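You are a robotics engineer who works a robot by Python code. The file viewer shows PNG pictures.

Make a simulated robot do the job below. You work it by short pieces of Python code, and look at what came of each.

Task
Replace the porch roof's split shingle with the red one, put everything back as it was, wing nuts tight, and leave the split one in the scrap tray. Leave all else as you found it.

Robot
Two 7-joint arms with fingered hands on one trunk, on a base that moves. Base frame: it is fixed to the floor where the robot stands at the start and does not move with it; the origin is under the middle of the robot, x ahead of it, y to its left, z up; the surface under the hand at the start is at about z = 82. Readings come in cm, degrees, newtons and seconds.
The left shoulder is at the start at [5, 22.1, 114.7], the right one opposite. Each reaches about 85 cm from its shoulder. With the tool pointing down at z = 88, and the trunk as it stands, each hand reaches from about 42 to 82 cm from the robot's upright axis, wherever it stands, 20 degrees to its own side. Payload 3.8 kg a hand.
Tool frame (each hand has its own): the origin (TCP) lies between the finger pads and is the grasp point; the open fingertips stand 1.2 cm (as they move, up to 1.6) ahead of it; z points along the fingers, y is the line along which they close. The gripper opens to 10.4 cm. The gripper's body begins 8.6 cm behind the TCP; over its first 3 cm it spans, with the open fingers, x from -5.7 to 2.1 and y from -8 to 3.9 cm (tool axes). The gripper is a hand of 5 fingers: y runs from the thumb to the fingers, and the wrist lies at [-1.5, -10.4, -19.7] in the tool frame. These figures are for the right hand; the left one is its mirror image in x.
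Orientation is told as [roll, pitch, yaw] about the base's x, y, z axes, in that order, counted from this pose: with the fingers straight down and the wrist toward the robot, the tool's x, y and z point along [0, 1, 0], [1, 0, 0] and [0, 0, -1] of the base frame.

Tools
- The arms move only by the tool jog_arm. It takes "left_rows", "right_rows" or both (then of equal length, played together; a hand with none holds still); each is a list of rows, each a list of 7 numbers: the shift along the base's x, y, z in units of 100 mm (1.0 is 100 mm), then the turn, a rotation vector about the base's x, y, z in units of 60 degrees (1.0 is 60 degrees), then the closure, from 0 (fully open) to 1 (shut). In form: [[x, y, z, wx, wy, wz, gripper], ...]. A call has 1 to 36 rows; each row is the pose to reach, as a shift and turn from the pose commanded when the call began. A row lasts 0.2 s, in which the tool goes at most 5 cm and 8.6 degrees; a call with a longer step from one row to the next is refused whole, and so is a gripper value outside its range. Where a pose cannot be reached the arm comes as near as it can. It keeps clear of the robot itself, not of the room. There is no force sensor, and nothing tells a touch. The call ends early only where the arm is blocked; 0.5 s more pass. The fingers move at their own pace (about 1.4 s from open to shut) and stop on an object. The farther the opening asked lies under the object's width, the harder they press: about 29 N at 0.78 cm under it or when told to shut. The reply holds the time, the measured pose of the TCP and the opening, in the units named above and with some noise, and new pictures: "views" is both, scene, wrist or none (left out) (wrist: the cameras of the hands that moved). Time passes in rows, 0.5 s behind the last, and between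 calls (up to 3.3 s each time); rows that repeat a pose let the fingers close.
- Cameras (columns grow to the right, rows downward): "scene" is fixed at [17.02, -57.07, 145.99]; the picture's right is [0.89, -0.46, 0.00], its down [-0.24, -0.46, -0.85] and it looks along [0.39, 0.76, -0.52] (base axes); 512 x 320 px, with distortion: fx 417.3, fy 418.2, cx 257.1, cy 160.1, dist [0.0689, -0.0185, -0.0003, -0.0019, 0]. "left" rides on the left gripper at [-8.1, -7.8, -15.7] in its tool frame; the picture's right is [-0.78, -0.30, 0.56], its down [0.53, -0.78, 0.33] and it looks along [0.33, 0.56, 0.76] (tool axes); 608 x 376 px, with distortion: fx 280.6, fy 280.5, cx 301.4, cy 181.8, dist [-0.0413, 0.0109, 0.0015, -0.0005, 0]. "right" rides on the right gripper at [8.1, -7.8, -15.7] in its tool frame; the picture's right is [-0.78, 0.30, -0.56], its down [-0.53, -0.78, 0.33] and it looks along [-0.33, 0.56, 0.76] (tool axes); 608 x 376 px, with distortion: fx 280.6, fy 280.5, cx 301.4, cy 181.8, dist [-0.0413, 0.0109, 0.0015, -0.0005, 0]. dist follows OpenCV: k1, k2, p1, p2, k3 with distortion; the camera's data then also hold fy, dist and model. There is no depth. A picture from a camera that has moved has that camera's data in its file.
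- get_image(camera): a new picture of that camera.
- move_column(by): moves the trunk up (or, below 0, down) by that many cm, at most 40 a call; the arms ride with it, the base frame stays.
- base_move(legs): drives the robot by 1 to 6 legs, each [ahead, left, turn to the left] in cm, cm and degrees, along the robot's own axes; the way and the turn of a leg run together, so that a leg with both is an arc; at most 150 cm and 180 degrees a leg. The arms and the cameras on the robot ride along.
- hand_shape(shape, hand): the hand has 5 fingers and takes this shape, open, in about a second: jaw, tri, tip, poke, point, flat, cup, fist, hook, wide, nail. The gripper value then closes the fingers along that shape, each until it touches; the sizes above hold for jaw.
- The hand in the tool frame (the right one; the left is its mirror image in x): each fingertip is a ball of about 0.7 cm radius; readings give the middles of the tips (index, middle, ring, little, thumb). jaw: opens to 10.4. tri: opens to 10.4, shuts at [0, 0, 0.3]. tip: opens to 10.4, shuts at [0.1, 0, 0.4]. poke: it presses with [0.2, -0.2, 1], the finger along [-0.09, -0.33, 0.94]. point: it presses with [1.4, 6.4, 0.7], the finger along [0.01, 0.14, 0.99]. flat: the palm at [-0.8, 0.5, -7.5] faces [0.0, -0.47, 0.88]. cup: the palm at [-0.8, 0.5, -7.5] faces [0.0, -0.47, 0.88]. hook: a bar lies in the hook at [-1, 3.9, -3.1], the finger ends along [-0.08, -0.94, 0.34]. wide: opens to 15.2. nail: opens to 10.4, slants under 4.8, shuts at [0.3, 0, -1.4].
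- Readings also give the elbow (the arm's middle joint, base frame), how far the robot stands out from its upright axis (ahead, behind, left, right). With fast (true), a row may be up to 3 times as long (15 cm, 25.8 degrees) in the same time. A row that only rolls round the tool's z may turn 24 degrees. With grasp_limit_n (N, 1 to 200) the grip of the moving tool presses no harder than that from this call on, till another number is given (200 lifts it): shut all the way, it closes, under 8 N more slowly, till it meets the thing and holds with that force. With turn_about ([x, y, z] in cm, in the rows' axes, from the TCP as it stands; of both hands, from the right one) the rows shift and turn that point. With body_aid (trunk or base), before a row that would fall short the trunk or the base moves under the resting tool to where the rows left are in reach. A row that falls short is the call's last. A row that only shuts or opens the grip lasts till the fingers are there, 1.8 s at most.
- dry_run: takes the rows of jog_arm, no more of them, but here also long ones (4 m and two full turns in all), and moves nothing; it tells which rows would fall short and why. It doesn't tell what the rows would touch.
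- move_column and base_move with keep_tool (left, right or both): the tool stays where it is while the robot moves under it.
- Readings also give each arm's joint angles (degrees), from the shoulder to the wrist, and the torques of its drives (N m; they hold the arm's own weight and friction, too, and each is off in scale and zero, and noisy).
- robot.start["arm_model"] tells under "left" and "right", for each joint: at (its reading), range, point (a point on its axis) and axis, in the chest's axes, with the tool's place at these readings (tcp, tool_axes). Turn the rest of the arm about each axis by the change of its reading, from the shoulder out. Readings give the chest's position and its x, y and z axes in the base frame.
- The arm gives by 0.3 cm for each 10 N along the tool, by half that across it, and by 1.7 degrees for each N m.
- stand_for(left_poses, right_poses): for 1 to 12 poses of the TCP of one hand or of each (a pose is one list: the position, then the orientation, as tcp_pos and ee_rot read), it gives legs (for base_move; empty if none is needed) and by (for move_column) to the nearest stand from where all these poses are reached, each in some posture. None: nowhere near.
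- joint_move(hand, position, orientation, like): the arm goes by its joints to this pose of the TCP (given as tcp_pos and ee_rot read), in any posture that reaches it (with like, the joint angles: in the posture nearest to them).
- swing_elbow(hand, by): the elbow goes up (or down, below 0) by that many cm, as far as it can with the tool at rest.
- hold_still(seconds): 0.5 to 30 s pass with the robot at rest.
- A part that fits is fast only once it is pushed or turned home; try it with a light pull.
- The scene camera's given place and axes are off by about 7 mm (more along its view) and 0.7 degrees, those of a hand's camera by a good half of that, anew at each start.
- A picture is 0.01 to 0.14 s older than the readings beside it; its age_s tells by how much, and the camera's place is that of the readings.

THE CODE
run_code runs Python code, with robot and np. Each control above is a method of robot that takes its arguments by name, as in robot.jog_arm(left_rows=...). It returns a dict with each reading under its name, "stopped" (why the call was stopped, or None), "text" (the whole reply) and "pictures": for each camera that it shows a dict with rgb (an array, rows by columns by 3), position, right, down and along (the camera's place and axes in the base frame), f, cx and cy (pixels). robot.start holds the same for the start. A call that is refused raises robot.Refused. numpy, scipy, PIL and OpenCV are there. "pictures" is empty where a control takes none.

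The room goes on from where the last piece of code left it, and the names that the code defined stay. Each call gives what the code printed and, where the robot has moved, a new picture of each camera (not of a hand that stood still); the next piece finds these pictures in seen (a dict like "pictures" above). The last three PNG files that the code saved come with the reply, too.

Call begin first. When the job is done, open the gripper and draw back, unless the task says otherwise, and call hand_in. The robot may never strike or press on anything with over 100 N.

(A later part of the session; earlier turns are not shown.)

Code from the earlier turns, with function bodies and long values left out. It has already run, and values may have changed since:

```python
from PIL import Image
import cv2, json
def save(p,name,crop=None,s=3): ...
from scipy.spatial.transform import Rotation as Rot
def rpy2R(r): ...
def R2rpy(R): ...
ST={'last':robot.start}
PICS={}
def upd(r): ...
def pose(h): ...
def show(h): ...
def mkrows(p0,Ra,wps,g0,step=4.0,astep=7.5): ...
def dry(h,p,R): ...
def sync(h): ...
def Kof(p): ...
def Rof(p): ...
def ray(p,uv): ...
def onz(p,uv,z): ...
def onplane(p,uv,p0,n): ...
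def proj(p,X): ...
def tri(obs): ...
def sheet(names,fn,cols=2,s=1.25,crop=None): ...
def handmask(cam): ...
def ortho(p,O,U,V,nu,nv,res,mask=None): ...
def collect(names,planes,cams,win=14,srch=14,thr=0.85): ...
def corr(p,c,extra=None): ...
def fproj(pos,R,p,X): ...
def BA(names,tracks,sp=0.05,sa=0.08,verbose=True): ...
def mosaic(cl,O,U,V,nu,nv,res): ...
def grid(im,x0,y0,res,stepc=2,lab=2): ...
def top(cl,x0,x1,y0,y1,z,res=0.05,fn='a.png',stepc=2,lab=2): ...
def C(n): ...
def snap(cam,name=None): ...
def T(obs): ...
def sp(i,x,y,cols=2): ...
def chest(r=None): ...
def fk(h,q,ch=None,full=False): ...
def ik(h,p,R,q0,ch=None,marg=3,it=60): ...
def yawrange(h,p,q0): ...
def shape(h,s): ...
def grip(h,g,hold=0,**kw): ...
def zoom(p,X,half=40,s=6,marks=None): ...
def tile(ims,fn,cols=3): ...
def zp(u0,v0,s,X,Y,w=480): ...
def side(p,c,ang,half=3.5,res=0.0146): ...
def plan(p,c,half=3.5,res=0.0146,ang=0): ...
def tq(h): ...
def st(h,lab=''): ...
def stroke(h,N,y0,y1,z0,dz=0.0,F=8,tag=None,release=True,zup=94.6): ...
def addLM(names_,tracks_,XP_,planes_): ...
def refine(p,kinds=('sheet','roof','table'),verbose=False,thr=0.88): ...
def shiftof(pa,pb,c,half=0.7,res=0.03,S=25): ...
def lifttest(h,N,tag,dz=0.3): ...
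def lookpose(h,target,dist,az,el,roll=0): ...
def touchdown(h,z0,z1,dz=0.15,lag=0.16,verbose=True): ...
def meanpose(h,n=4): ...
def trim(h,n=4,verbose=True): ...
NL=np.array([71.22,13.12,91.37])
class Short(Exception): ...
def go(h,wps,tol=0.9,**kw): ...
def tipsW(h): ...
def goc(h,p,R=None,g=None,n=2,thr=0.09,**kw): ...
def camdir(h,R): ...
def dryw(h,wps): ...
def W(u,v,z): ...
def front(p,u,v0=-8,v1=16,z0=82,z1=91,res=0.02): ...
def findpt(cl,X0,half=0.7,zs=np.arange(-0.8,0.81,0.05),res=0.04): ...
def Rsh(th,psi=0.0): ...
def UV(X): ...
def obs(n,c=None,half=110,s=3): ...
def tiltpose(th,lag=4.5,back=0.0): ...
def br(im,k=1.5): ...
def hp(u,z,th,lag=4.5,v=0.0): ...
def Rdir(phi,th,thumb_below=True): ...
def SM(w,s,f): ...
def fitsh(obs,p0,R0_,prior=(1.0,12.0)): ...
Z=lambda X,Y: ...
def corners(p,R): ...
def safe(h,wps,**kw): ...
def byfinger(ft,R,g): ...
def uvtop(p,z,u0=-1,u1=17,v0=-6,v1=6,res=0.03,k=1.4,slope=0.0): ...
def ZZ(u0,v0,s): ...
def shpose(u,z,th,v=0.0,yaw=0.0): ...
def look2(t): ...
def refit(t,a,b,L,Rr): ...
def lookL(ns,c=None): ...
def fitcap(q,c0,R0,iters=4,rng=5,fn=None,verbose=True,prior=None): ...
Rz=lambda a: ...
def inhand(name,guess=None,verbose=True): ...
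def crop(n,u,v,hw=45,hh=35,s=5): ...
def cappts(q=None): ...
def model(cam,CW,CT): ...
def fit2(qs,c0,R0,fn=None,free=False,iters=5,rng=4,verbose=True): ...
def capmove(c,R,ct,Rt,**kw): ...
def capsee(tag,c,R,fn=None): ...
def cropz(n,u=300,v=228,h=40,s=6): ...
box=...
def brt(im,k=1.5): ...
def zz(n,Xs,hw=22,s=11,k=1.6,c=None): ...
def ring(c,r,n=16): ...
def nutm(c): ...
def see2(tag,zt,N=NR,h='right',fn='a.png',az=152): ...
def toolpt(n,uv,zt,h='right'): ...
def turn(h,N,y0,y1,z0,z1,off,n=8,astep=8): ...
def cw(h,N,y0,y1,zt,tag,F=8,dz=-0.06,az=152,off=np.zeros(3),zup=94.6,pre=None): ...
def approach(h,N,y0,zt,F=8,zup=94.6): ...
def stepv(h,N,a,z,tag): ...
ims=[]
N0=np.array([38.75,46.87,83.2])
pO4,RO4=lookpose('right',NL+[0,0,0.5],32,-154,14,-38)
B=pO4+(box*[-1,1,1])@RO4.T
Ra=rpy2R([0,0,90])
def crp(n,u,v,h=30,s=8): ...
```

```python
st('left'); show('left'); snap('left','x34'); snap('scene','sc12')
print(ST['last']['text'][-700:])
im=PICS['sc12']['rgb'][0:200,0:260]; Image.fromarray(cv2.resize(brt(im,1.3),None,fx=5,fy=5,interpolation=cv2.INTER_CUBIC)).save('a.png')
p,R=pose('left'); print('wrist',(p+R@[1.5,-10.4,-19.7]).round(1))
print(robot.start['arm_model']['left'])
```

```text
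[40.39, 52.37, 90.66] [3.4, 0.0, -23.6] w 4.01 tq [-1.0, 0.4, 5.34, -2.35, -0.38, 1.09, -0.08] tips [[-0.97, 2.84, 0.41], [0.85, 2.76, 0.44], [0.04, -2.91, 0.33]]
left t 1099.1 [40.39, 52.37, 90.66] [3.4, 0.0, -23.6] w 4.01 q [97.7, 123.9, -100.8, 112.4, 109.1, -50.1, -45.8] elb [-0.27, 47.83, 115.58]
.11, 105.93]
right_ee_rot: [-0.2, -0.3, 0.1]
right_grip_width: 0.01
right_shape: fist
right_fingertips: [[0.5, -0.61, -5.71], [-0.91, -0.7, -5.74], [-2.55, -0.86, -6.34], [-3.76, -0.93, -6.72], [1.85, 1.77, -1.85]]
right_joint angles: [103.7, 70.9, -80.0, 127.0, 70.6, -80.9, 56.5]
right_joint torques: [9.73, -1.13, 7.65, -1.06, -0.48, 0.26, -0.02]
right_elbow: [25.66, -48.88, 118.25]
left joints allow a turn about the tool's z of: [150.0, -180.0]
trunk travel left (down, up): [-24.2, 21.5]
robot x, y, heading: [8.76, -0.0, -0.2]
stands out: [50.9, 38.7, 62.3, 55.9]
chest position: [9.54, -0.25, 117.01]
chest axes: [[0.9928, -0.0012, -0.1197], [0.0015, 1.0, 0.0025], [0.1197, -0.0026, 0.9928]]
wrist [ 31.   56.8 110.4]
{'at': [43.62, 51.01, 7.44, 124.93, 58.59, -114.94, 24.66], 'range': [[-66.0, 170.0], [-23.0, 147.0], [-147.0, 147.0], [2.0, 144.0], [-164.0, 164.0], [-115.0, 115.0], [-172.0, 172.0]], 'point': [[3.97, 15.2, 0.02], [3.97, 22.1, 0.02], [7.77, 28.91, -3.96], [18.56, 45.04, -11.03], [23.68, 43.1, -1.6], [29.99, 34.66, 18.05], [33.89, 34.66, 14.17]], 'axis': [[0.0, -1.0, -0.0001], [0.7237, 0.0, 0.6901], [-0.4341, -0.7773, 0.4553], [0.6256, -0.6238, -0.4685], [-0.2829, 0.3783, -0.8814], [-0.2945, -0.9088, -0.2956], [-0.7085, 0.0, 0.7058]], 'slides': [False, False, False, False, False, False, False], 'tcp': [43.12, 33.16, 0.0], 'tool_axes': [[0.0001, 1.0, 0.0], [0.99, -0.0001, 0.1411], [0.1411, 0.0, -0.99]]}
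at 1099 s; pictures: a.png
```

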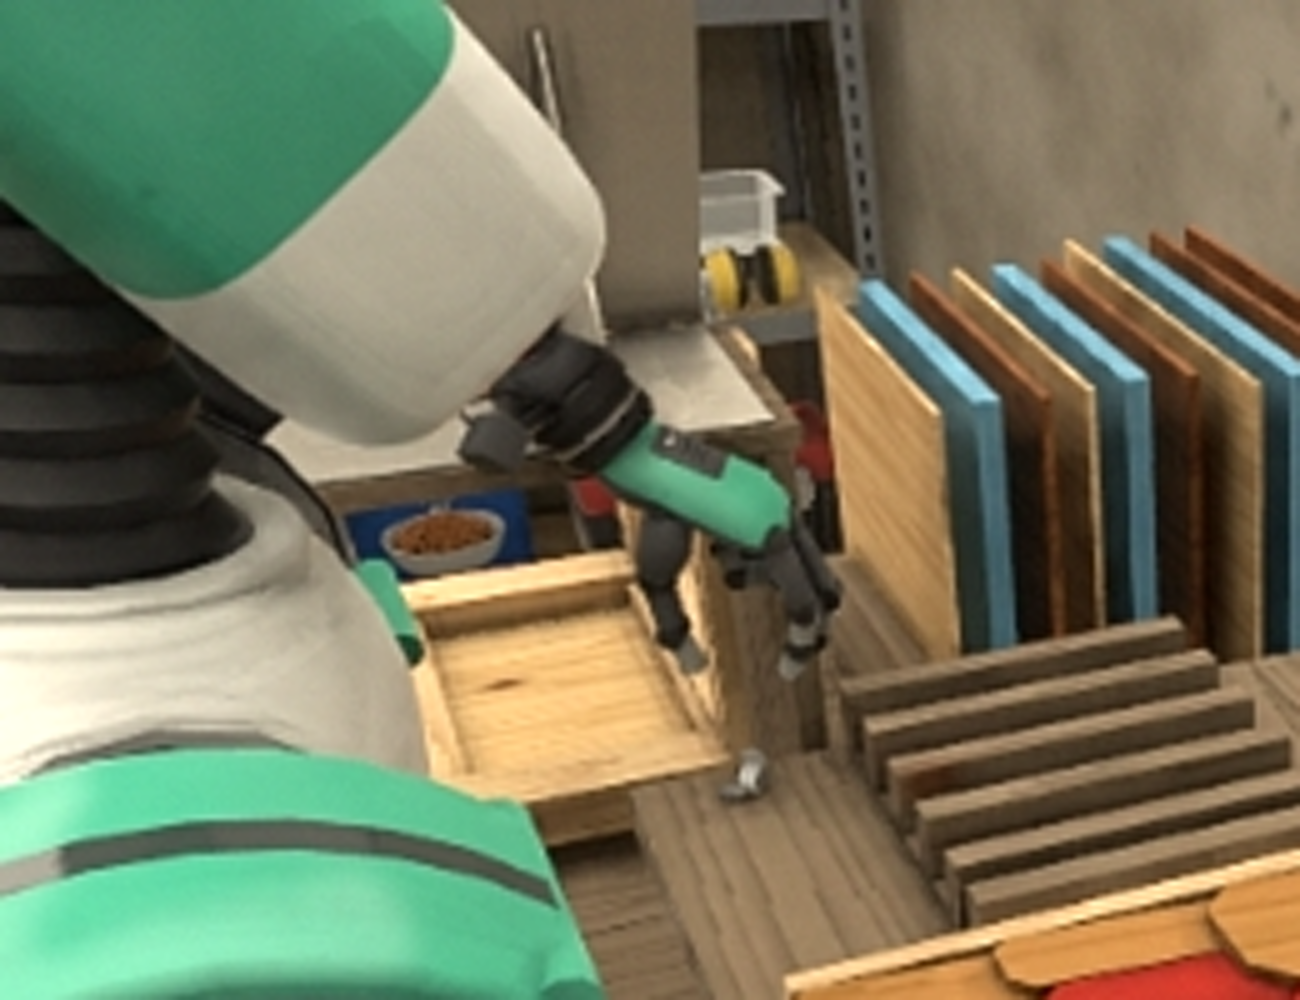

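```python
sync('left')
go('left',[([41,48,93],rpy2R([0,0,-10]),None)],quiet=True,step=2,astep=4); st('left')
go('left',[([44,42,98],rpy2R([0,0,10]),None)],quiet=True,step=2,astep=5); st('left')
snap('scene','sc13')
tile([cv2.resize(PICS[n]['rgb'],(912,564)) for n in['hs_jaw','x32h','x33']],'a.png',cols=1)
ims=[cv2.resize(brt(PICS[n]['rgb'][0:200,0:260],1.3),None,fx=3,fy=3,interpolation=cv2.INTER_CUBIC) for n in['scene0','sc10','sc11','sc13']]
tile(ims,'b.png',cols=2)
```

```text
left t 1100.4 [41.01, 48.21, 92.39] [-3.1, -0.4, -11.4] w 4.01 q [95.4, 125.7, -97.8, 121.4, 102.0, -47.2, -21.6] elb [-0.7, 48.0, 116.83]
   err [ 0.01  0.21 -0.61] [-3.1  0.2 -1.4]
[]
Traceback (most recent call last):
  File "code164", line 3, in <module>
    go('left',[([41,48,93],rpy2R([0,0,-10]),None)],quiet=True,step=2,astep=4); st('left')
    ~~^^^^^^^^^^^^^^^^^^^^^^^^^^^^^^^^^^^^^^^^^^^^^^^^^^^^^^^^^^^^^^^^^^^^^^^
  File "code45", line 9, in go
    print([l for l in r['text'].split('\n') if 'short' in l or 'stop' in l or 'block' in l]); sync(h); raise Short(h)
                                                                                                       ^^^^^^^^^^^^^^
Short: left
at 1100 s; pictures: scene, left
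```

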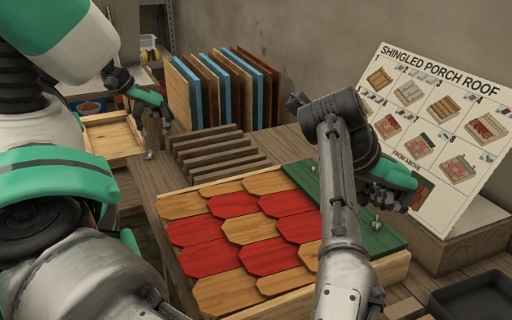

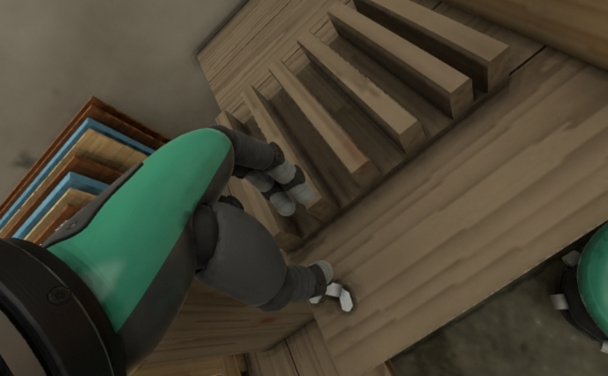

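```python
st('left'); sync('left')
go('left',[([44,42,98],rpy2R([0,0,10]),None)],quiet=True,step=2,astep=5); st('left')
snap('scene','sc13')
tile([cv2.resize(PICS[n]['rgb'],(912,564)) for n in['hs_jaw','x32h','x33']],'a.png',cols=1)
ims=[cv2.resize(brt(PICS[n]['rgb'][0:200,0:260],1.3),None,fx=3,fy=3,interpolation=cv2.INTER_CUBIC) for n in['scene0','sc10','sc11','sc13']]
tile(ims,'b.png',cols=2)
```

```text
[41.01, 48.21, 92.39] [-3.1, -0.4, -11.4] w 4.01 tq [0.95, 1.16, 6.46, 0.71, 0.25, 0.64, -0.1] tips [[-0.97, 2.84, 0.41], [0.85, 2.76, 0.44], [0.04, -2.91, 0.33]]
 [44.07, 41.95, 97.96] [0.0, 0.2, 10.1] w 4.01 tq [1.85, 2.33, 5.91, -0.33, -0.35, 0.71, -0.09] tips [[-0.97, 2.84, 0.41], [0.85, 2.76, 0.44], [0.04, -2.91, 0.33]]
at 1102 s; pictures: scene, left, a.png, b.png
```

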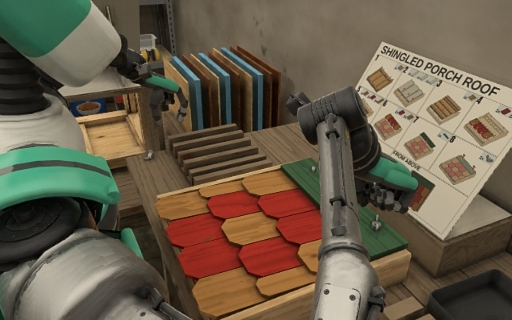

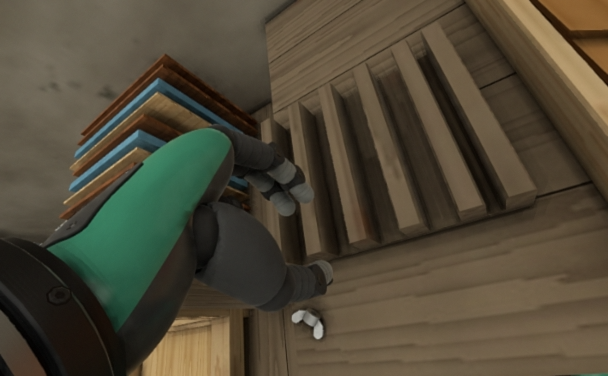

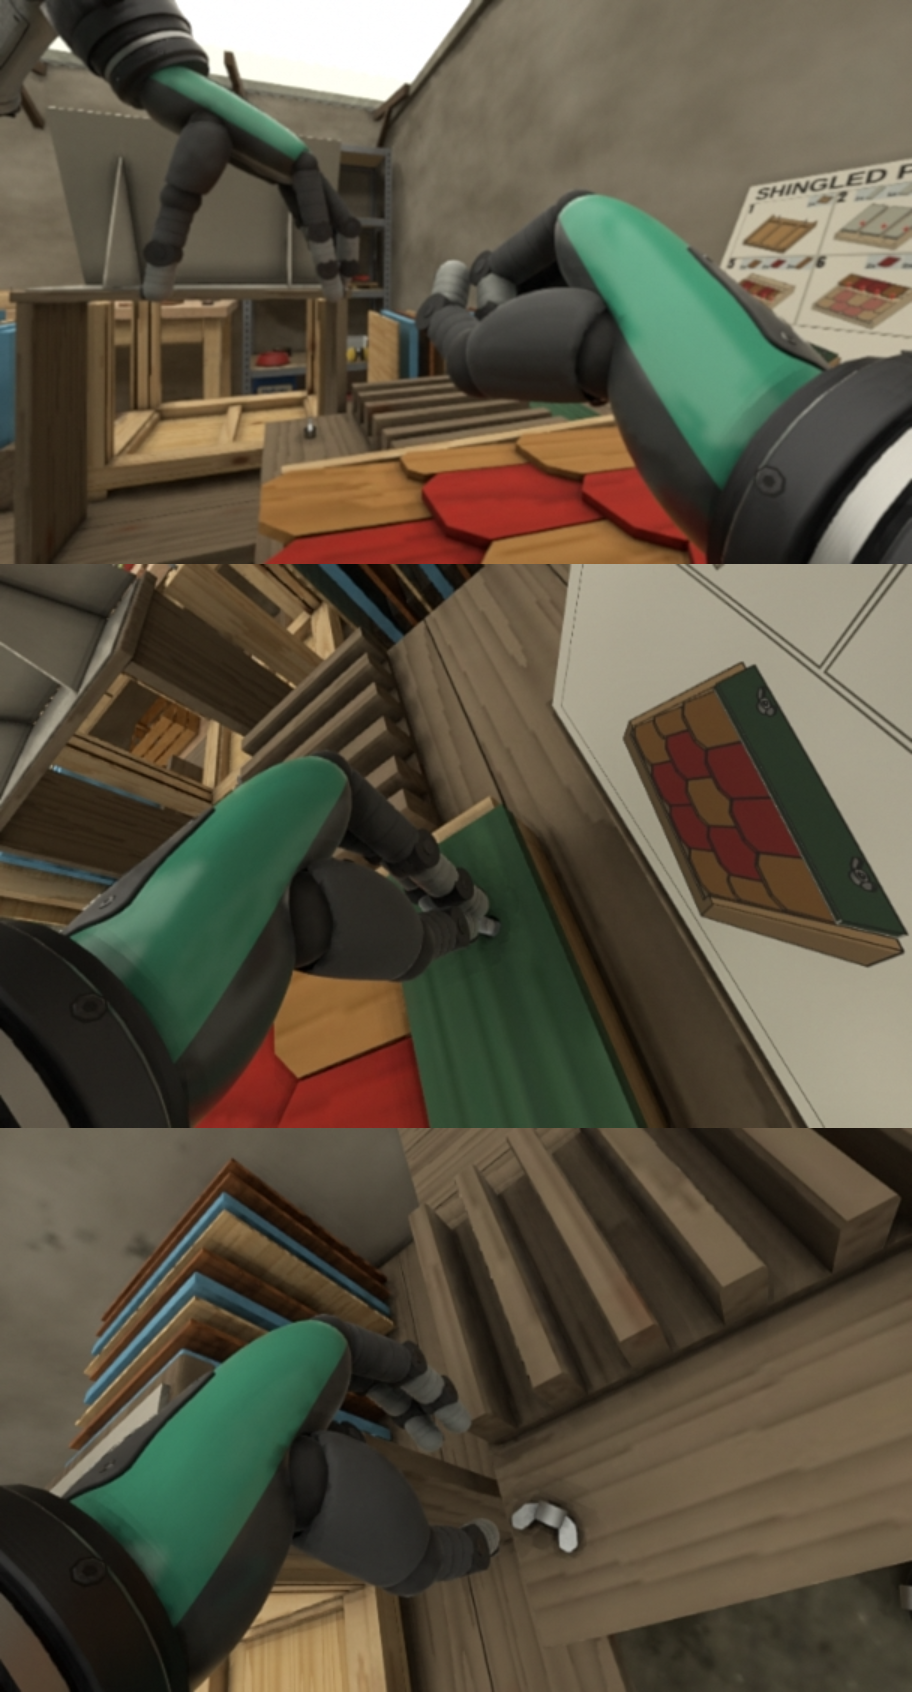

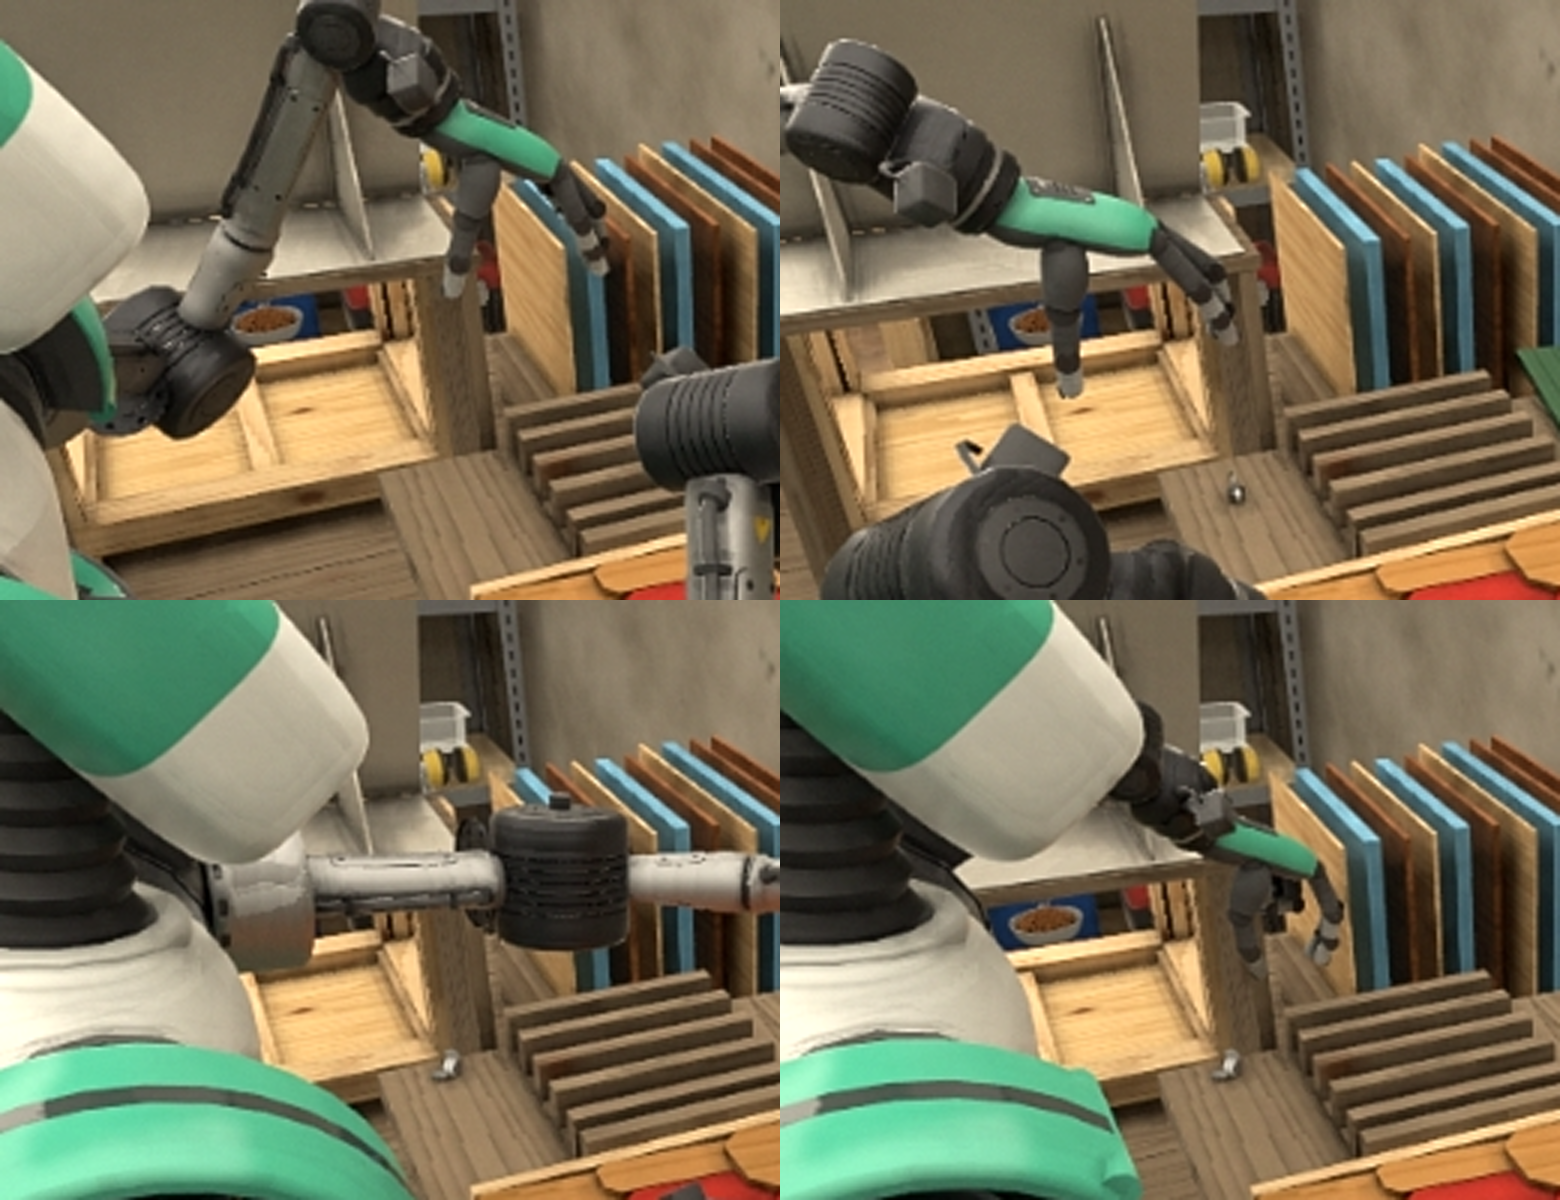

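```python
print('corner',T([('sc10',(159,84)),('hs_jaw',(231,192.7)),('x32h',(88.7,56))]))
print('brace foot',T([('scene0',(124,85)),('hs_jaw',(192.7,190.7)),('x32h',(50.7,85.3))]))
print('brace2 foot',T([('sc10',(23.5,99)),('hs_jaw',(70,189))]))
print('brace top',T([('sc10',(107.3,6.7)),('hs_jaw',(192,110))]))
snap('left','x36')
N0=np.array([39.3,51.5,82.8])
tile([brt(plan(n,N0)) for n in['x33','x34','x36']]+[cv2.resize(brt(zoom(n,N0,30,8)),(479,479)) for n in['x33','x34','x36']],'a.png')
top(C('sc10'),0,56,50,84,102,res=0.05,fn='b.png');
```

```text
corner (array([ 46.58,  59.36, 101.38]), [0.35, 0.58, 0.61])
brace foot (array([ 36.95,  59.76, 102.53]), [0.18, 0.17, 0.05])
brace2 foot (array([ 11.99,  59.86, 102.87]), [0.01, 0.01])
brace top (array([ 36.71,  62.78, 123.13]), [0.11, 0.11])
at 1102 s; pictures: a.png, b.png
```

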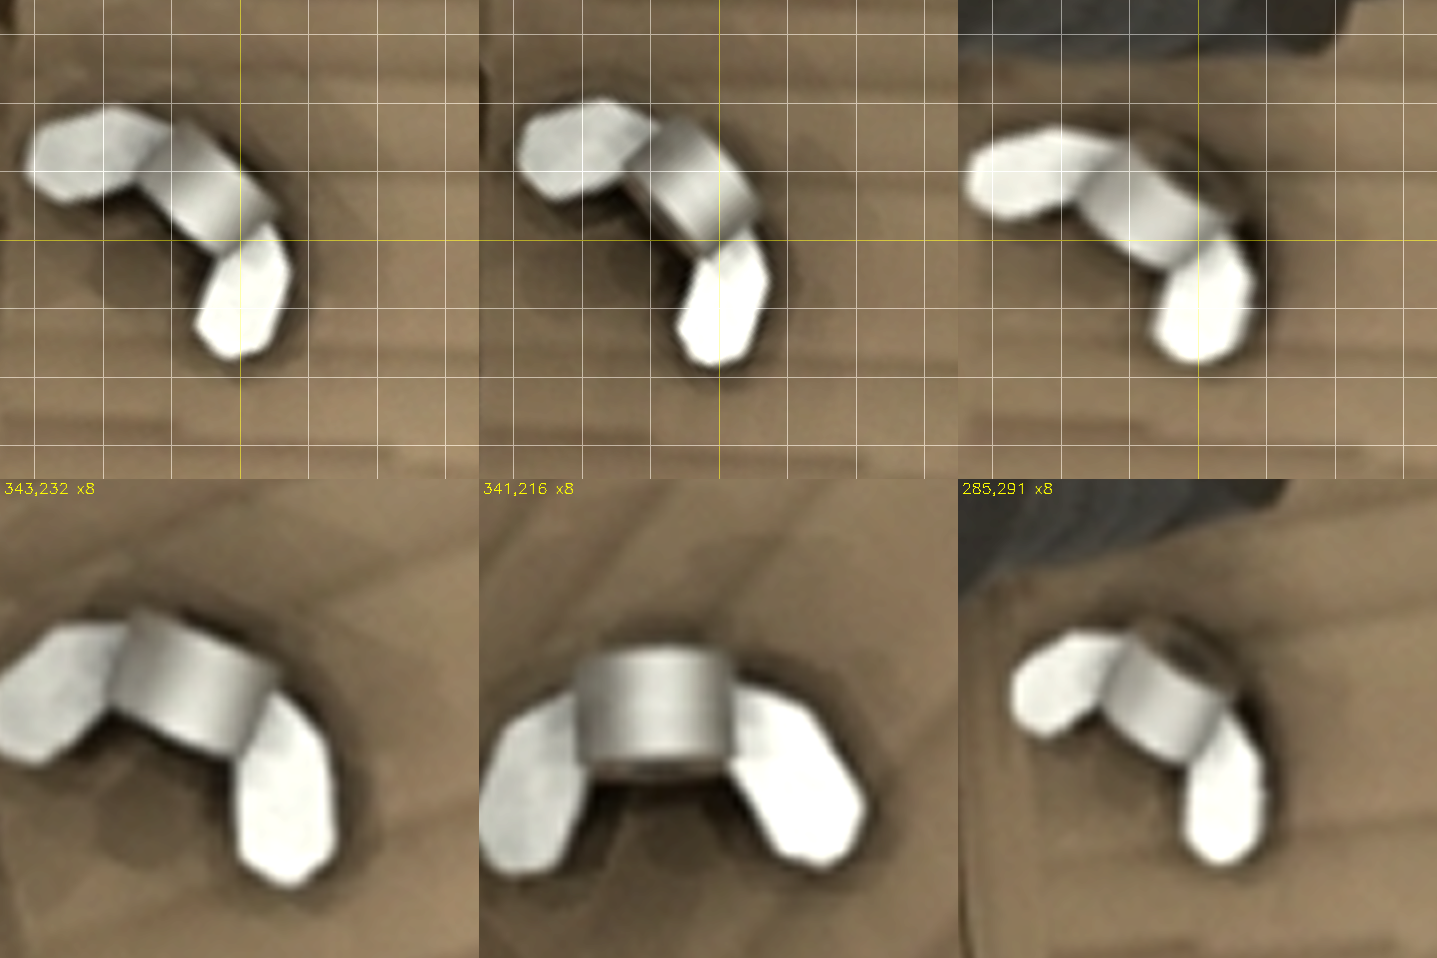

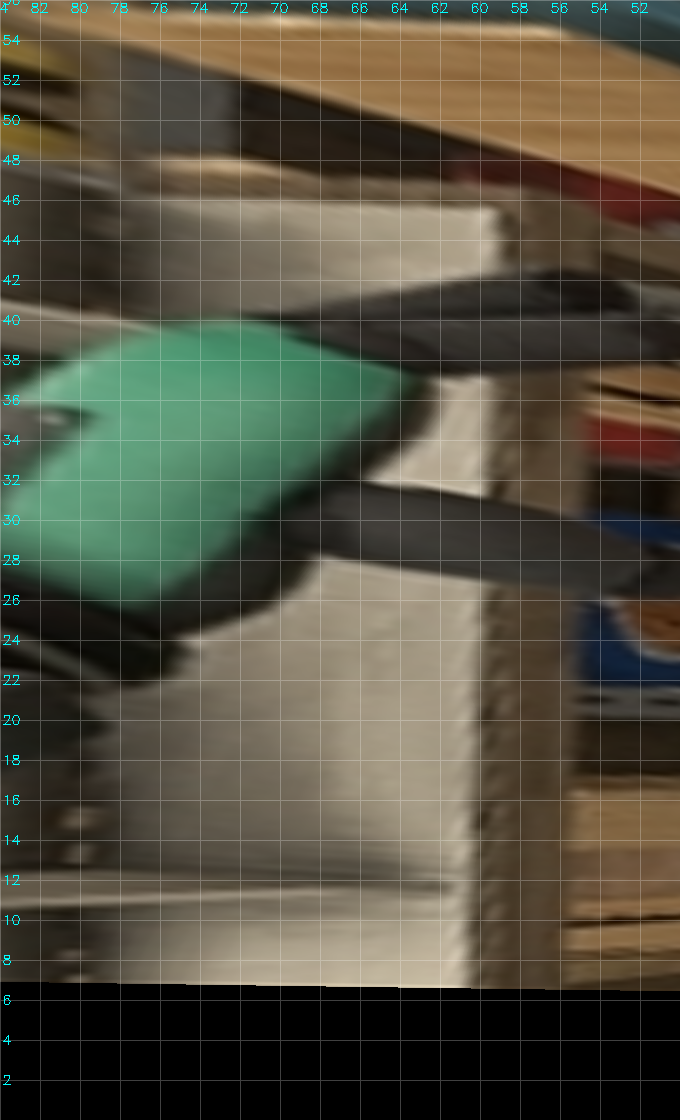

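```python
Rv=rpy2R([0,0,135])
print(dryw('left',[([44,40,98],rpy2R([0,0,70]),None),([44,40,98],Rv,None),([40,52,88],Rv,None),([40,52,83.4],Rv,None)]))
N1=np.array([39.6,52.4,83.12])
ims=[brt(plan(n,N1,3,0.0125),1.2) for n in['x33','x34','x36']]
tile(ims,'a.png')
for n in['x33','x34','x36']: print(C(n)['position'].round(2))
```

```text
every row is in reach
[ 33.52  43.16 107.82]
[ 29.65  47.44 105.9 ]
[ 37.75  32.83 113.69]
at 1102 s; pictures: scene, a.png
```

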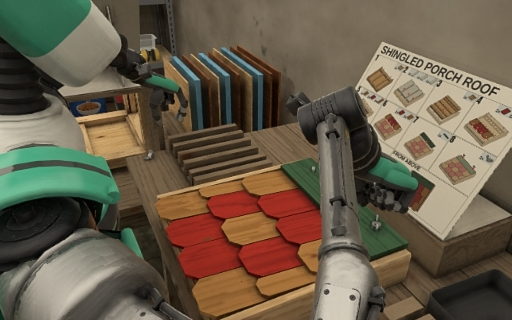

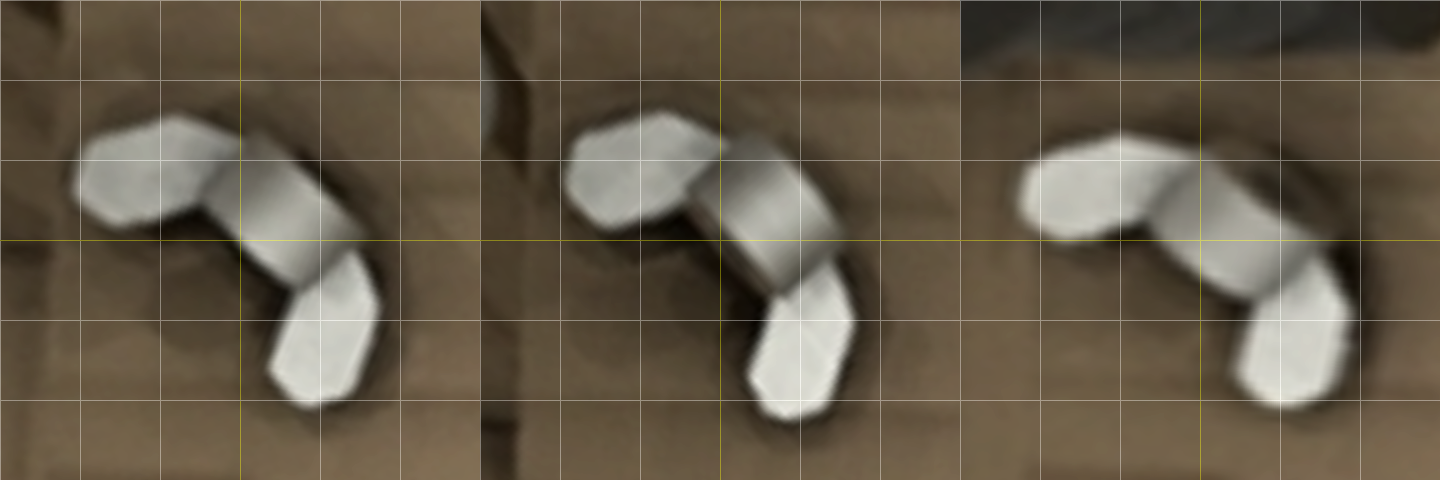

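```python
shape('left','tip'); grip('left',0.76,hold=2,grasp_limit_n=200)
Rv=rpy2R([0,0,137]); H0=np.array([39.94,51.85,83.12])
safe('left',[([45,39,98],rpy2R([0,0,70]),None),([44,40,97],Rv,None)],quiet=True); show('left'); st('left')
safe('left',[([41,47,90],Rv,None)],quiet=True,step=2.5); show('left'); st('left')
safe('left',[([39.94,51.85,87],Rv,None)],quiet=True,step=1.5); show('left'); st('left'); snap('left','x37')
tile([brt(plan('x37',H0,3,0.0125),1.2),cropz('x37',u=320,v=232)[:479,:479].repeat(1,0)[np.r_[0:479,478]][:,np.r_[0:479,478]]],'a.png',cols=2)
```

```text
left t 1110.5 [44.02, 40.0, 96.96] [0.0, 0.5, 137.0] w 2.6 q [-18.9, 126.8, 12.4, 115.7, 108.1, -97.4, 170.2] elb [24.42, 44.93, 131.85]
 [44.02, 40.0, 96.96] [0.0, 0.5, 137.0] w 2.6 tq [9.5, 7.79, 4.23, -2.29, -0.18, -0.84, -0.08] tips [[0.04, 1.89, 0.3], [0.88, -0.39, -4.68], [-0.06, -2.14, 0.26]]
left t 1112.0 [41.15, 46.94, 89.95] [0.3, 0.5, 136.9] w 2.6 q [-15.1, 118.7, -3.9, 115.2, 95.2, -89.8, 165.3] elb [21.93, 47.56, 128.1]
 [41.15, 46.94, 89.95] [0.3, 0.5, 136.9] w 2.6 tq [8.42, 10.21, 4.52, -1.97, -0.21, -0.88, -0.08] tips [[-0.03, 2.09, 0.35], [0.88, -0.39, -4.68], [-0.06, -2.14, 0.26]]
left t 1113.5 [39.88, 51.81, 87.15] [0.2, 0.4, 136.9] w 2.6 q [-13.3, 115.4, -11.9, 110.3, 89.7, -85.3, 159.8] elb [20.5, 48.98, 126.69]
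 [39.88, 51.81, 87.15] [0.2, 0.4, 136.9] w 2.6 tq [7.7, 11.07, 4.58, -0.93, -0.4, -0.7, 0.0] tips [[-0.03, 2.09, 0.35], [0.88, -0.39, -4.68], [-0.06, -2.14, 0.26]]
at 1113 s; pictures: scene, left, a.png
```

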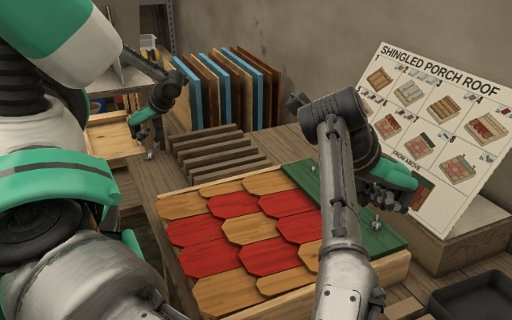

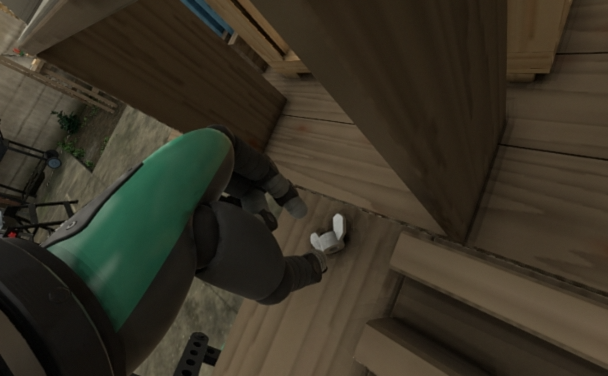

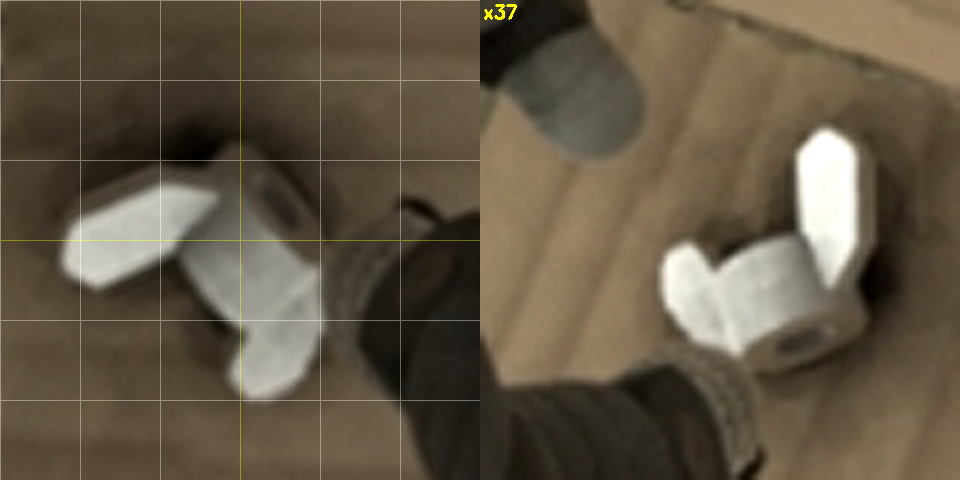

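```python
goc('left',np.array([40.03,51.8,85.2]),Rv); st('left'); snap('left','x38')
go('left',([40.03,51.8,84.2],None,None),quiet=True,step=0.5); st('left'); snap('left','x39')
go('left',([40.03,51.8,83.4],None,None),quiet=True,step=0.4); st('left'); snap('left','x40')
tile([cropz(n,u=308) for n in['x38','x39','x40']]+[cv2.resize(brt(plan(n,H0,3,0.0125),1.3),(479,479)) for n in['x38','x39','x40']],'a.png')
```

```text
[39.94, 51.7, 85.14] [-0.1, -0.2, 136.9] w 2.6 tq [7.51, 11.3, 4.76, -1.32, -0.27, -0.84, -0.09] tips [[-0.03, 2.09, 0.35], [0.88, -0.39, -4.68], [-0.06, -2.14, 0.26]]
 [40.09, 51.72, 84.23] [-0.1, -0.3, 136.9] w 2.6 tq [8.29, 9.81, 4.29, -1.41, -0.28, -0.73, -0.14] tips [[-0.03, 2.09, 0.35], [0.88, -0.39, -4.68], [-0.06, -2.14, 0.26]]
 [40.24, 51.73, 83.4] [-0.1, -0.3, 136.9] w 2.6 tq [9.02, 9.78, 4.33, -0.91, -0.36, -0.75, -0.04] tips [[-0.03, 2.09, 0.35], [0.88, -0.39, -4.68], [-0.06, -2.14, 0.26]]
at 1117 s; pictures: scene, left, a.png
```

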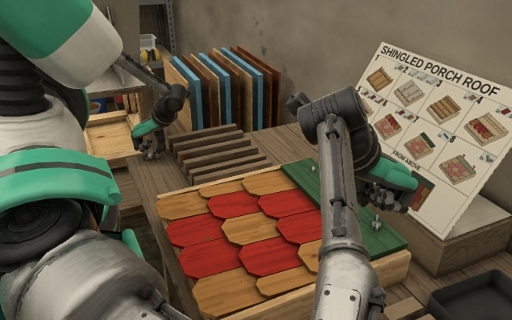

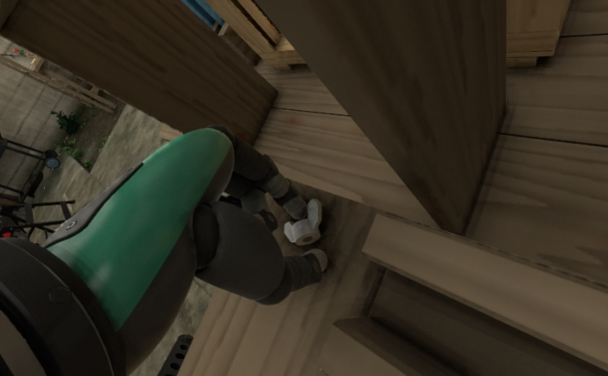

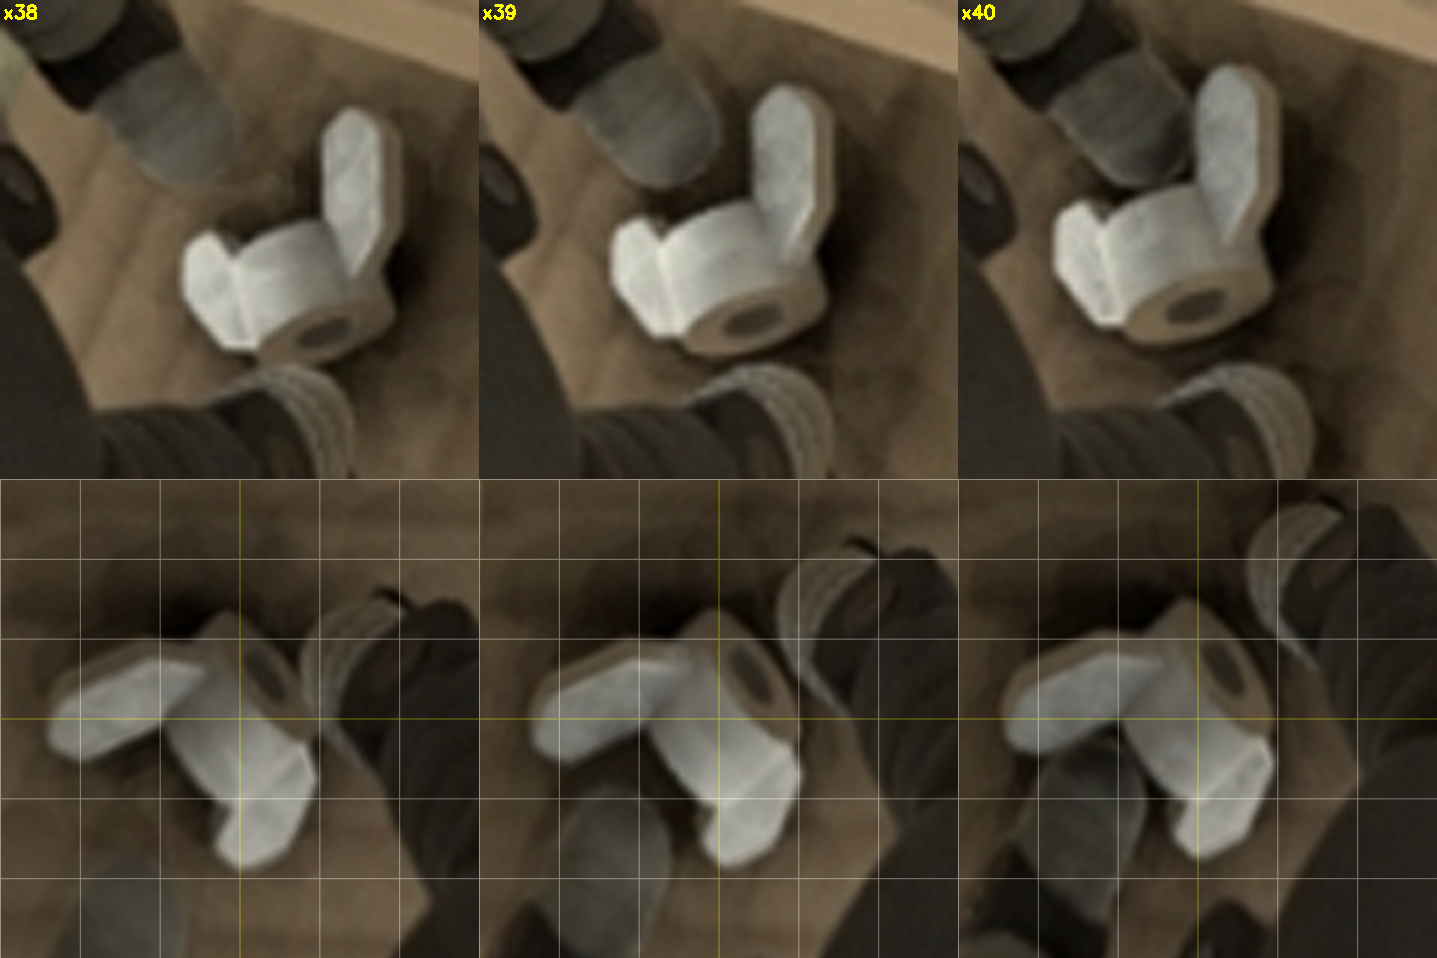

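```python
grip('left',1.0,hold=8,grasp_limit_n=6); st('left'); snap('left','x41')
go('left',([40.03,51.8,84.2],None,None),quiet=True,step=0.4,hold=3); st('left'); snap('left','x42')
go('left',([40.5,47.5,84.4],None,None),quiet=True,step=0.8); st('left'); snap('left','x43')
tile([cropz(n,u=308) for n in['x41','x42','x43']],'a.png')
```

```text
[40.25, 51.74, 83.38] [-0.1, -0.3, 136.9] w 0.36 tq [8.19, 10.04, 4.66, -0.97, -0.32, -0.86, -0.12] tips [[-0.05, 0.91, 0.47], [0.92, -0.21, -5.4], [0.02, -0.98, 0.3]]
 [40.15, 51.71, 84.24] [-0.1, -0.3, 136.9] w 0.36 tq [7.52, 10.89, 4.45, -1.0, -0.3, -0.83, -0.03] tips [[-0.05, 0.91, 0.47], [0.92, -0.21, -5.4], [0.02, -0.98, 0.3]]
 [40.43, 47.51, 84.34] [-0.1, -0.3, 136.9] w 0.4 tq [9.1, 8.51, 4.45, -1.07, -0.3, -0.85, -0.08] tips [[-0.08, 0.97, 0.4], [0.83, -0.29, -5.28], [-0.02, -1.03, 0.31]]
at 1122 s; pictures: scene, left, a.png
```

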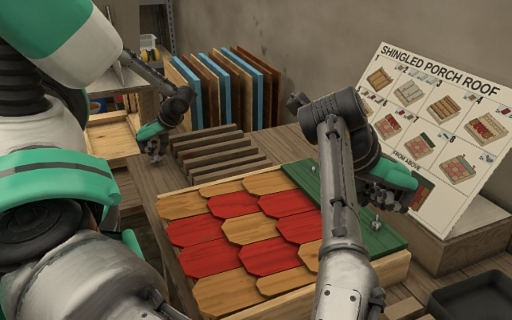

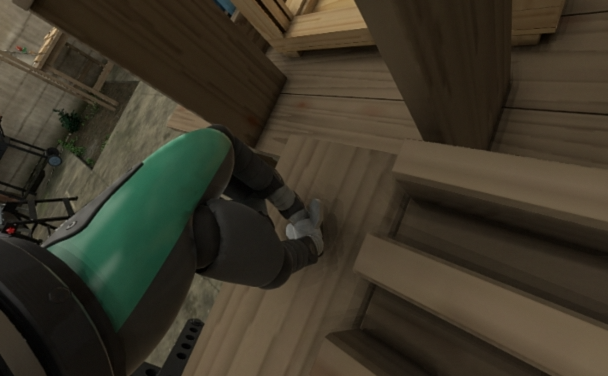

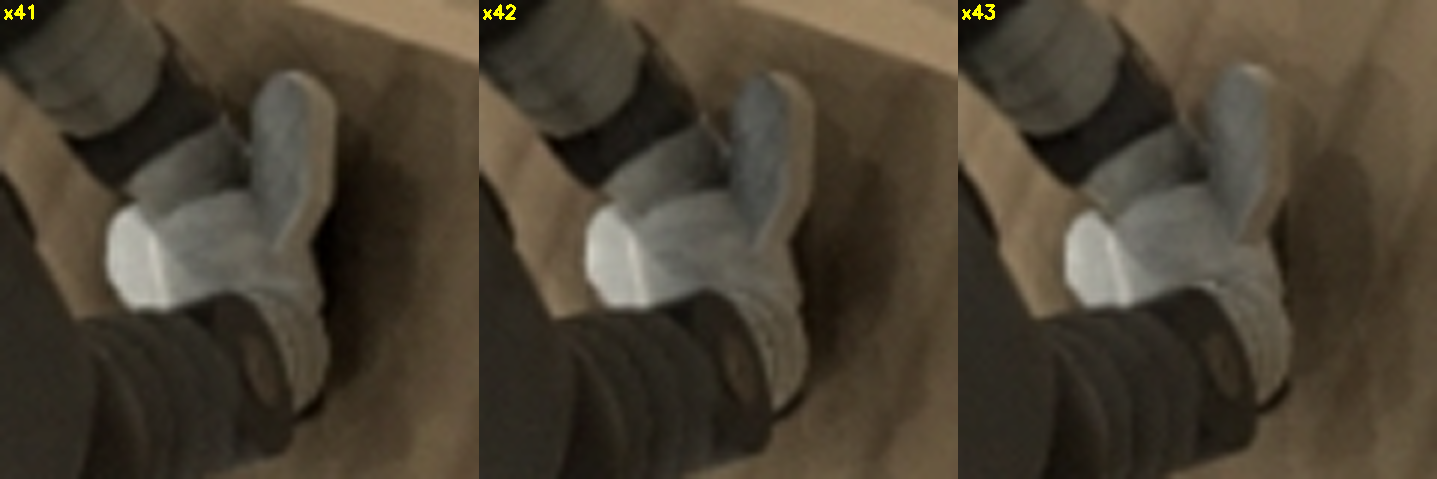

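```python
w1=[([41,38,86],None,None),([42,30,92],rpy2R([0,0,125]),None),([46,20,92.5],rpy2R([0,0,110]),None),([56,10,93],rpy2R([0,0,70]),None)]
print(dryw('left',w1))
safe('left',w1,quiet=True,step=2,astep=6); st('left'); snap('left','x44')
assert ST['last']['left_fingertips'][0][1]-ST['last']['left_fingertips'][4][1]>1.7
w2=[([60,6,93],rpy2R([0,0,0]),None),([64,3,93],rpy2R([0,0,-50]),None),([68.5,2,93],rpy2R([0,0,-90]),None)]
safe('left',w2,quiet=True,step=2,astep=6); st('left'); show('left'); snap('left','x45')
tile([cropz(n,u=308) for n in['x43','x44','x45']],'a.png')
```

```text
left hand would fall short: row 2, 3, 4, 5, 6, 7, 8, 9, 10 (row 2: joint 2, 7 at its end (1 is at the shoulder); short by 2.0 cm and 0.0 degrees; another posture of the arm reaches the last pose; with body_aid the robot looks for a place from which the rows are in reach)
left hand would fall short: row 2, 3, 4, 5, 6, 7, 8, 9, 10 (row 2: joint 2, 7 at its end (1 is at the shoulder); short by 2.0 cm and 0.0 degrees; another posture of the arm reaches the last pose; with body_aid the robot looks for a place from which the rows are in reach)
Traceback (most recent call last):
  File "code171", line 4, in <module>
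    safe('left',w1,quiet=True,step=2,astep=6); st('left'); snap('left','x44')
    ~~~~^^^^^^^^^^^^^^^^^^^^^^^^^^^^^^^^^^^^^
  File "code81", line 5, in safe
    if not t.startswith('every'): print(t); raise Short('dry')
                                            ^^^^^^^^^^^^^^^^^^
Short: dry
at 1122 s; pictures: scene
```

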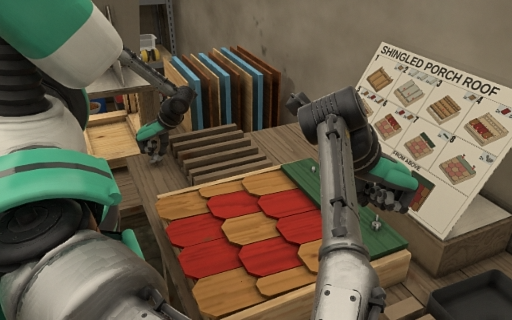

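```python
w1=[([41,45,88],rpy2R([0,0,128]),None),([42.5,43,91.5],rpy2R([0,0,105]),None),([51,32,92],rpy2R([0,0,70]),None),([57,16,93],rpy2R([0,0,35]),None)]
safe('left',w1,quiet=True,step=2,astep=6); st('left'); show('left'); snap('left','x44')
assert ST['last']['left_fingertips'][0][1]-ST['last']['left_fingertips'][4][1]>1.7
w2=[([60,8,93],rpy2R([0,0,0]),None),([64,4,93],rpy2R([0,0,-50]),None),([68.5,2,93],rpy2R([0,0,-90]),None)]
safe('left',w2,quiet=True,step=2,astep=6); st('left'); show('left'); snap('left','x45')
tile([cropz(n,u=308) for n in['x43','x44','x45']],'a.png')
```

```text
[57.15, 15.88, 93.1] [-0.3, 0.0, 35.4] w 0.34 tq [13.51, 1.28, 5.35, -0.99, -0.78, -0.36, -0.05] tips [[-0.08, 0.97, 0.4], [0.83, -0.29, -5.28], [0.07, -1.08, 0.31]]
left t 1127.1 [57.15, 15.88, 93.1] [-0.3, 0.0, 35.4] w 0.34 q [-51.4, 142.9, 50.0, 121.0, 67.0, -76.8, 120.6] elb [35.84, 38.03, 127.84]
left hand would fall short: row 10, 11, 12 (row 10: joint 1, 2 at its end (1 is at the shoulder); short by 1.4 cm and 10.0 degrees; another posture of the arm reaches the last pose; with body_aid the robot looks for a place from which the rows are in reach)
Traceback (most recent call last):
  File "code172", line 6, in <module>
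    safe('left',w2,quiet=True,step=2,astep=6); st('left'); show('left'); snap('left','x45')
    ~~~~^^^^^^^^^^^^^^^^^^^^^^^^^^^^^^^^^^^^^
  File "code81", line 5, in safe
    if not t.startswith('every'): print(t); raise Short('dry')
                                            ^^^^^^^^^^^^^^^^^^
Short: dry
at 1127 s; pictures: scene, left
```

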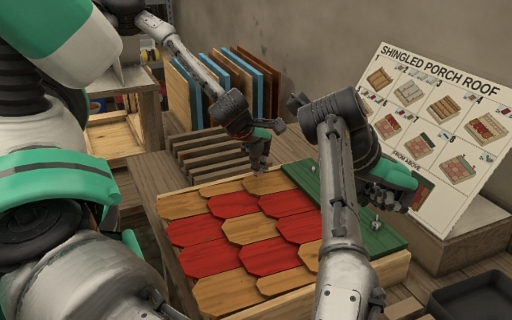

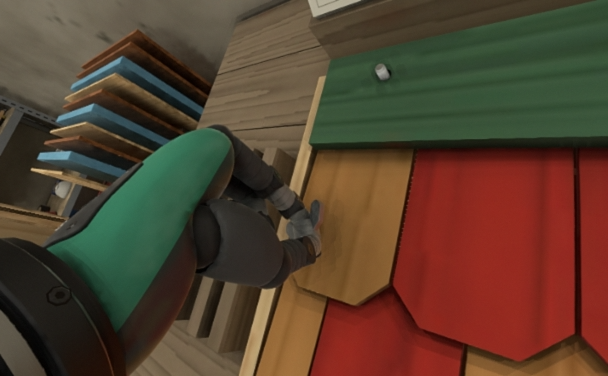

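```python
r=upd(robot.swing_elbow(hand='left',by=-14)); print(r['text'].split('\n')[0]); show('left'); st('left')
print(dryw('left',w2))
```

```text
time: 1128.3
left t 1128.3 [57.16, 15.9, 93.11] [-0.3, 0.1, 35.5] w 0.14 q [-64.0, 136.2, 64.3, 121.2, 60.6, -86.8, 115.7] elb [36.06, 40.58, 122.63]
 [57.16, 15.9, 93.11] [-0.3, 0.1, 35.5] w 0.14 tq [13.03, 1.21, 6.38, -0.54, -0.8, -0.29, 0.03] tips [[-0.14, 1.04, 0.48], [0.83, -0.29, -5.28], [-0.07, -1.06, 0.24]]
left hand would fall short: row 10, 11, 12 (row 10: joint 1, 2 at its end (1 is at the shoulder); short by 1.4 cm and 10.0 degrees; another posture of the arm reaches the last pose; with body_aid the robot looks for a place from which the rows are in reach)
at 1128 s; pictures: scene
```

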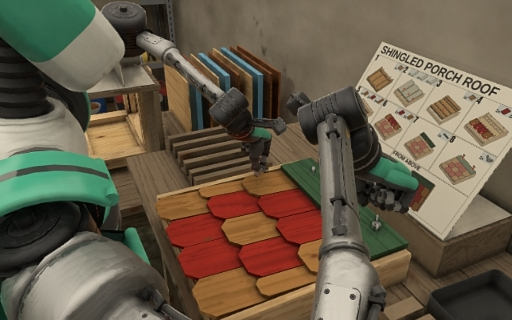

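```python
def lean(yaw,th):
    # th>0: hand body leans to tool +x side
    R=rpy2R([0,0,yaw]); return R@Rot.from_euler('y',-th,degrees=True).as_matrix()
Rl=lean(60,-20); print('cam offset',(Rl@[-8.1,-7.8,-15.7]).round(1),'wrist',(Rl@[1.5,-10.4,-19.7]).round(1),'toolx',Rl[:,0].round(2))
H1=np.array([68.4,4.0,91.19])
w=[([62,10,93.3],lean(50,-8),None),(H1+[0,0,1.6]-Rl@[0,0,0.3],Rl,None)]
safe('left',w,quiet=True,step=2,astep=6); st('left'); show('left')
pO5,RO5=lookpose('right',H1+[0,0,0.5],34,-160,16,-38); B=pO5+(box*[-1,1,1])@RO5.T; print(pO5.round(1),R2rpy(RO5),B[:,2].min(),dryw('right',[(pO5+[-3,-8,7],RO5,None),(pO5,RO5,None)]))
```

```text
cam offset [  7.3 -13.2  12. ] wrist [ -0.6 -11.7  19. ] toolx [-0.81  0.47  0.34]
left hand would fall short: row 1, 2, 3, 4 (row 1: joint 1, 2 at its end (1 is at the shoulder); short by 0.7 cm and 1.0 degrees; another posture of the arm reaches the last pose; with body_aid the robot looks for a place from which the rows are in reach)
Traceback (most recent call last):
  File "code174", line 8, in <module>
    safe('left',w,quiet=True,step=2,astep=6); st('left'); show('left')
    ~~~~^^^^^^^^^^^^^^^^^^^^^^^^^^^^^^^^^^^^
  File "code81", line 5, in safe
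    if not t.startswith('every'): print(t); raise Short('dry')
                                            ^^^^^^^^^^^^^^^^^^
Short: dry
at 1128 s; pictures: scene
```

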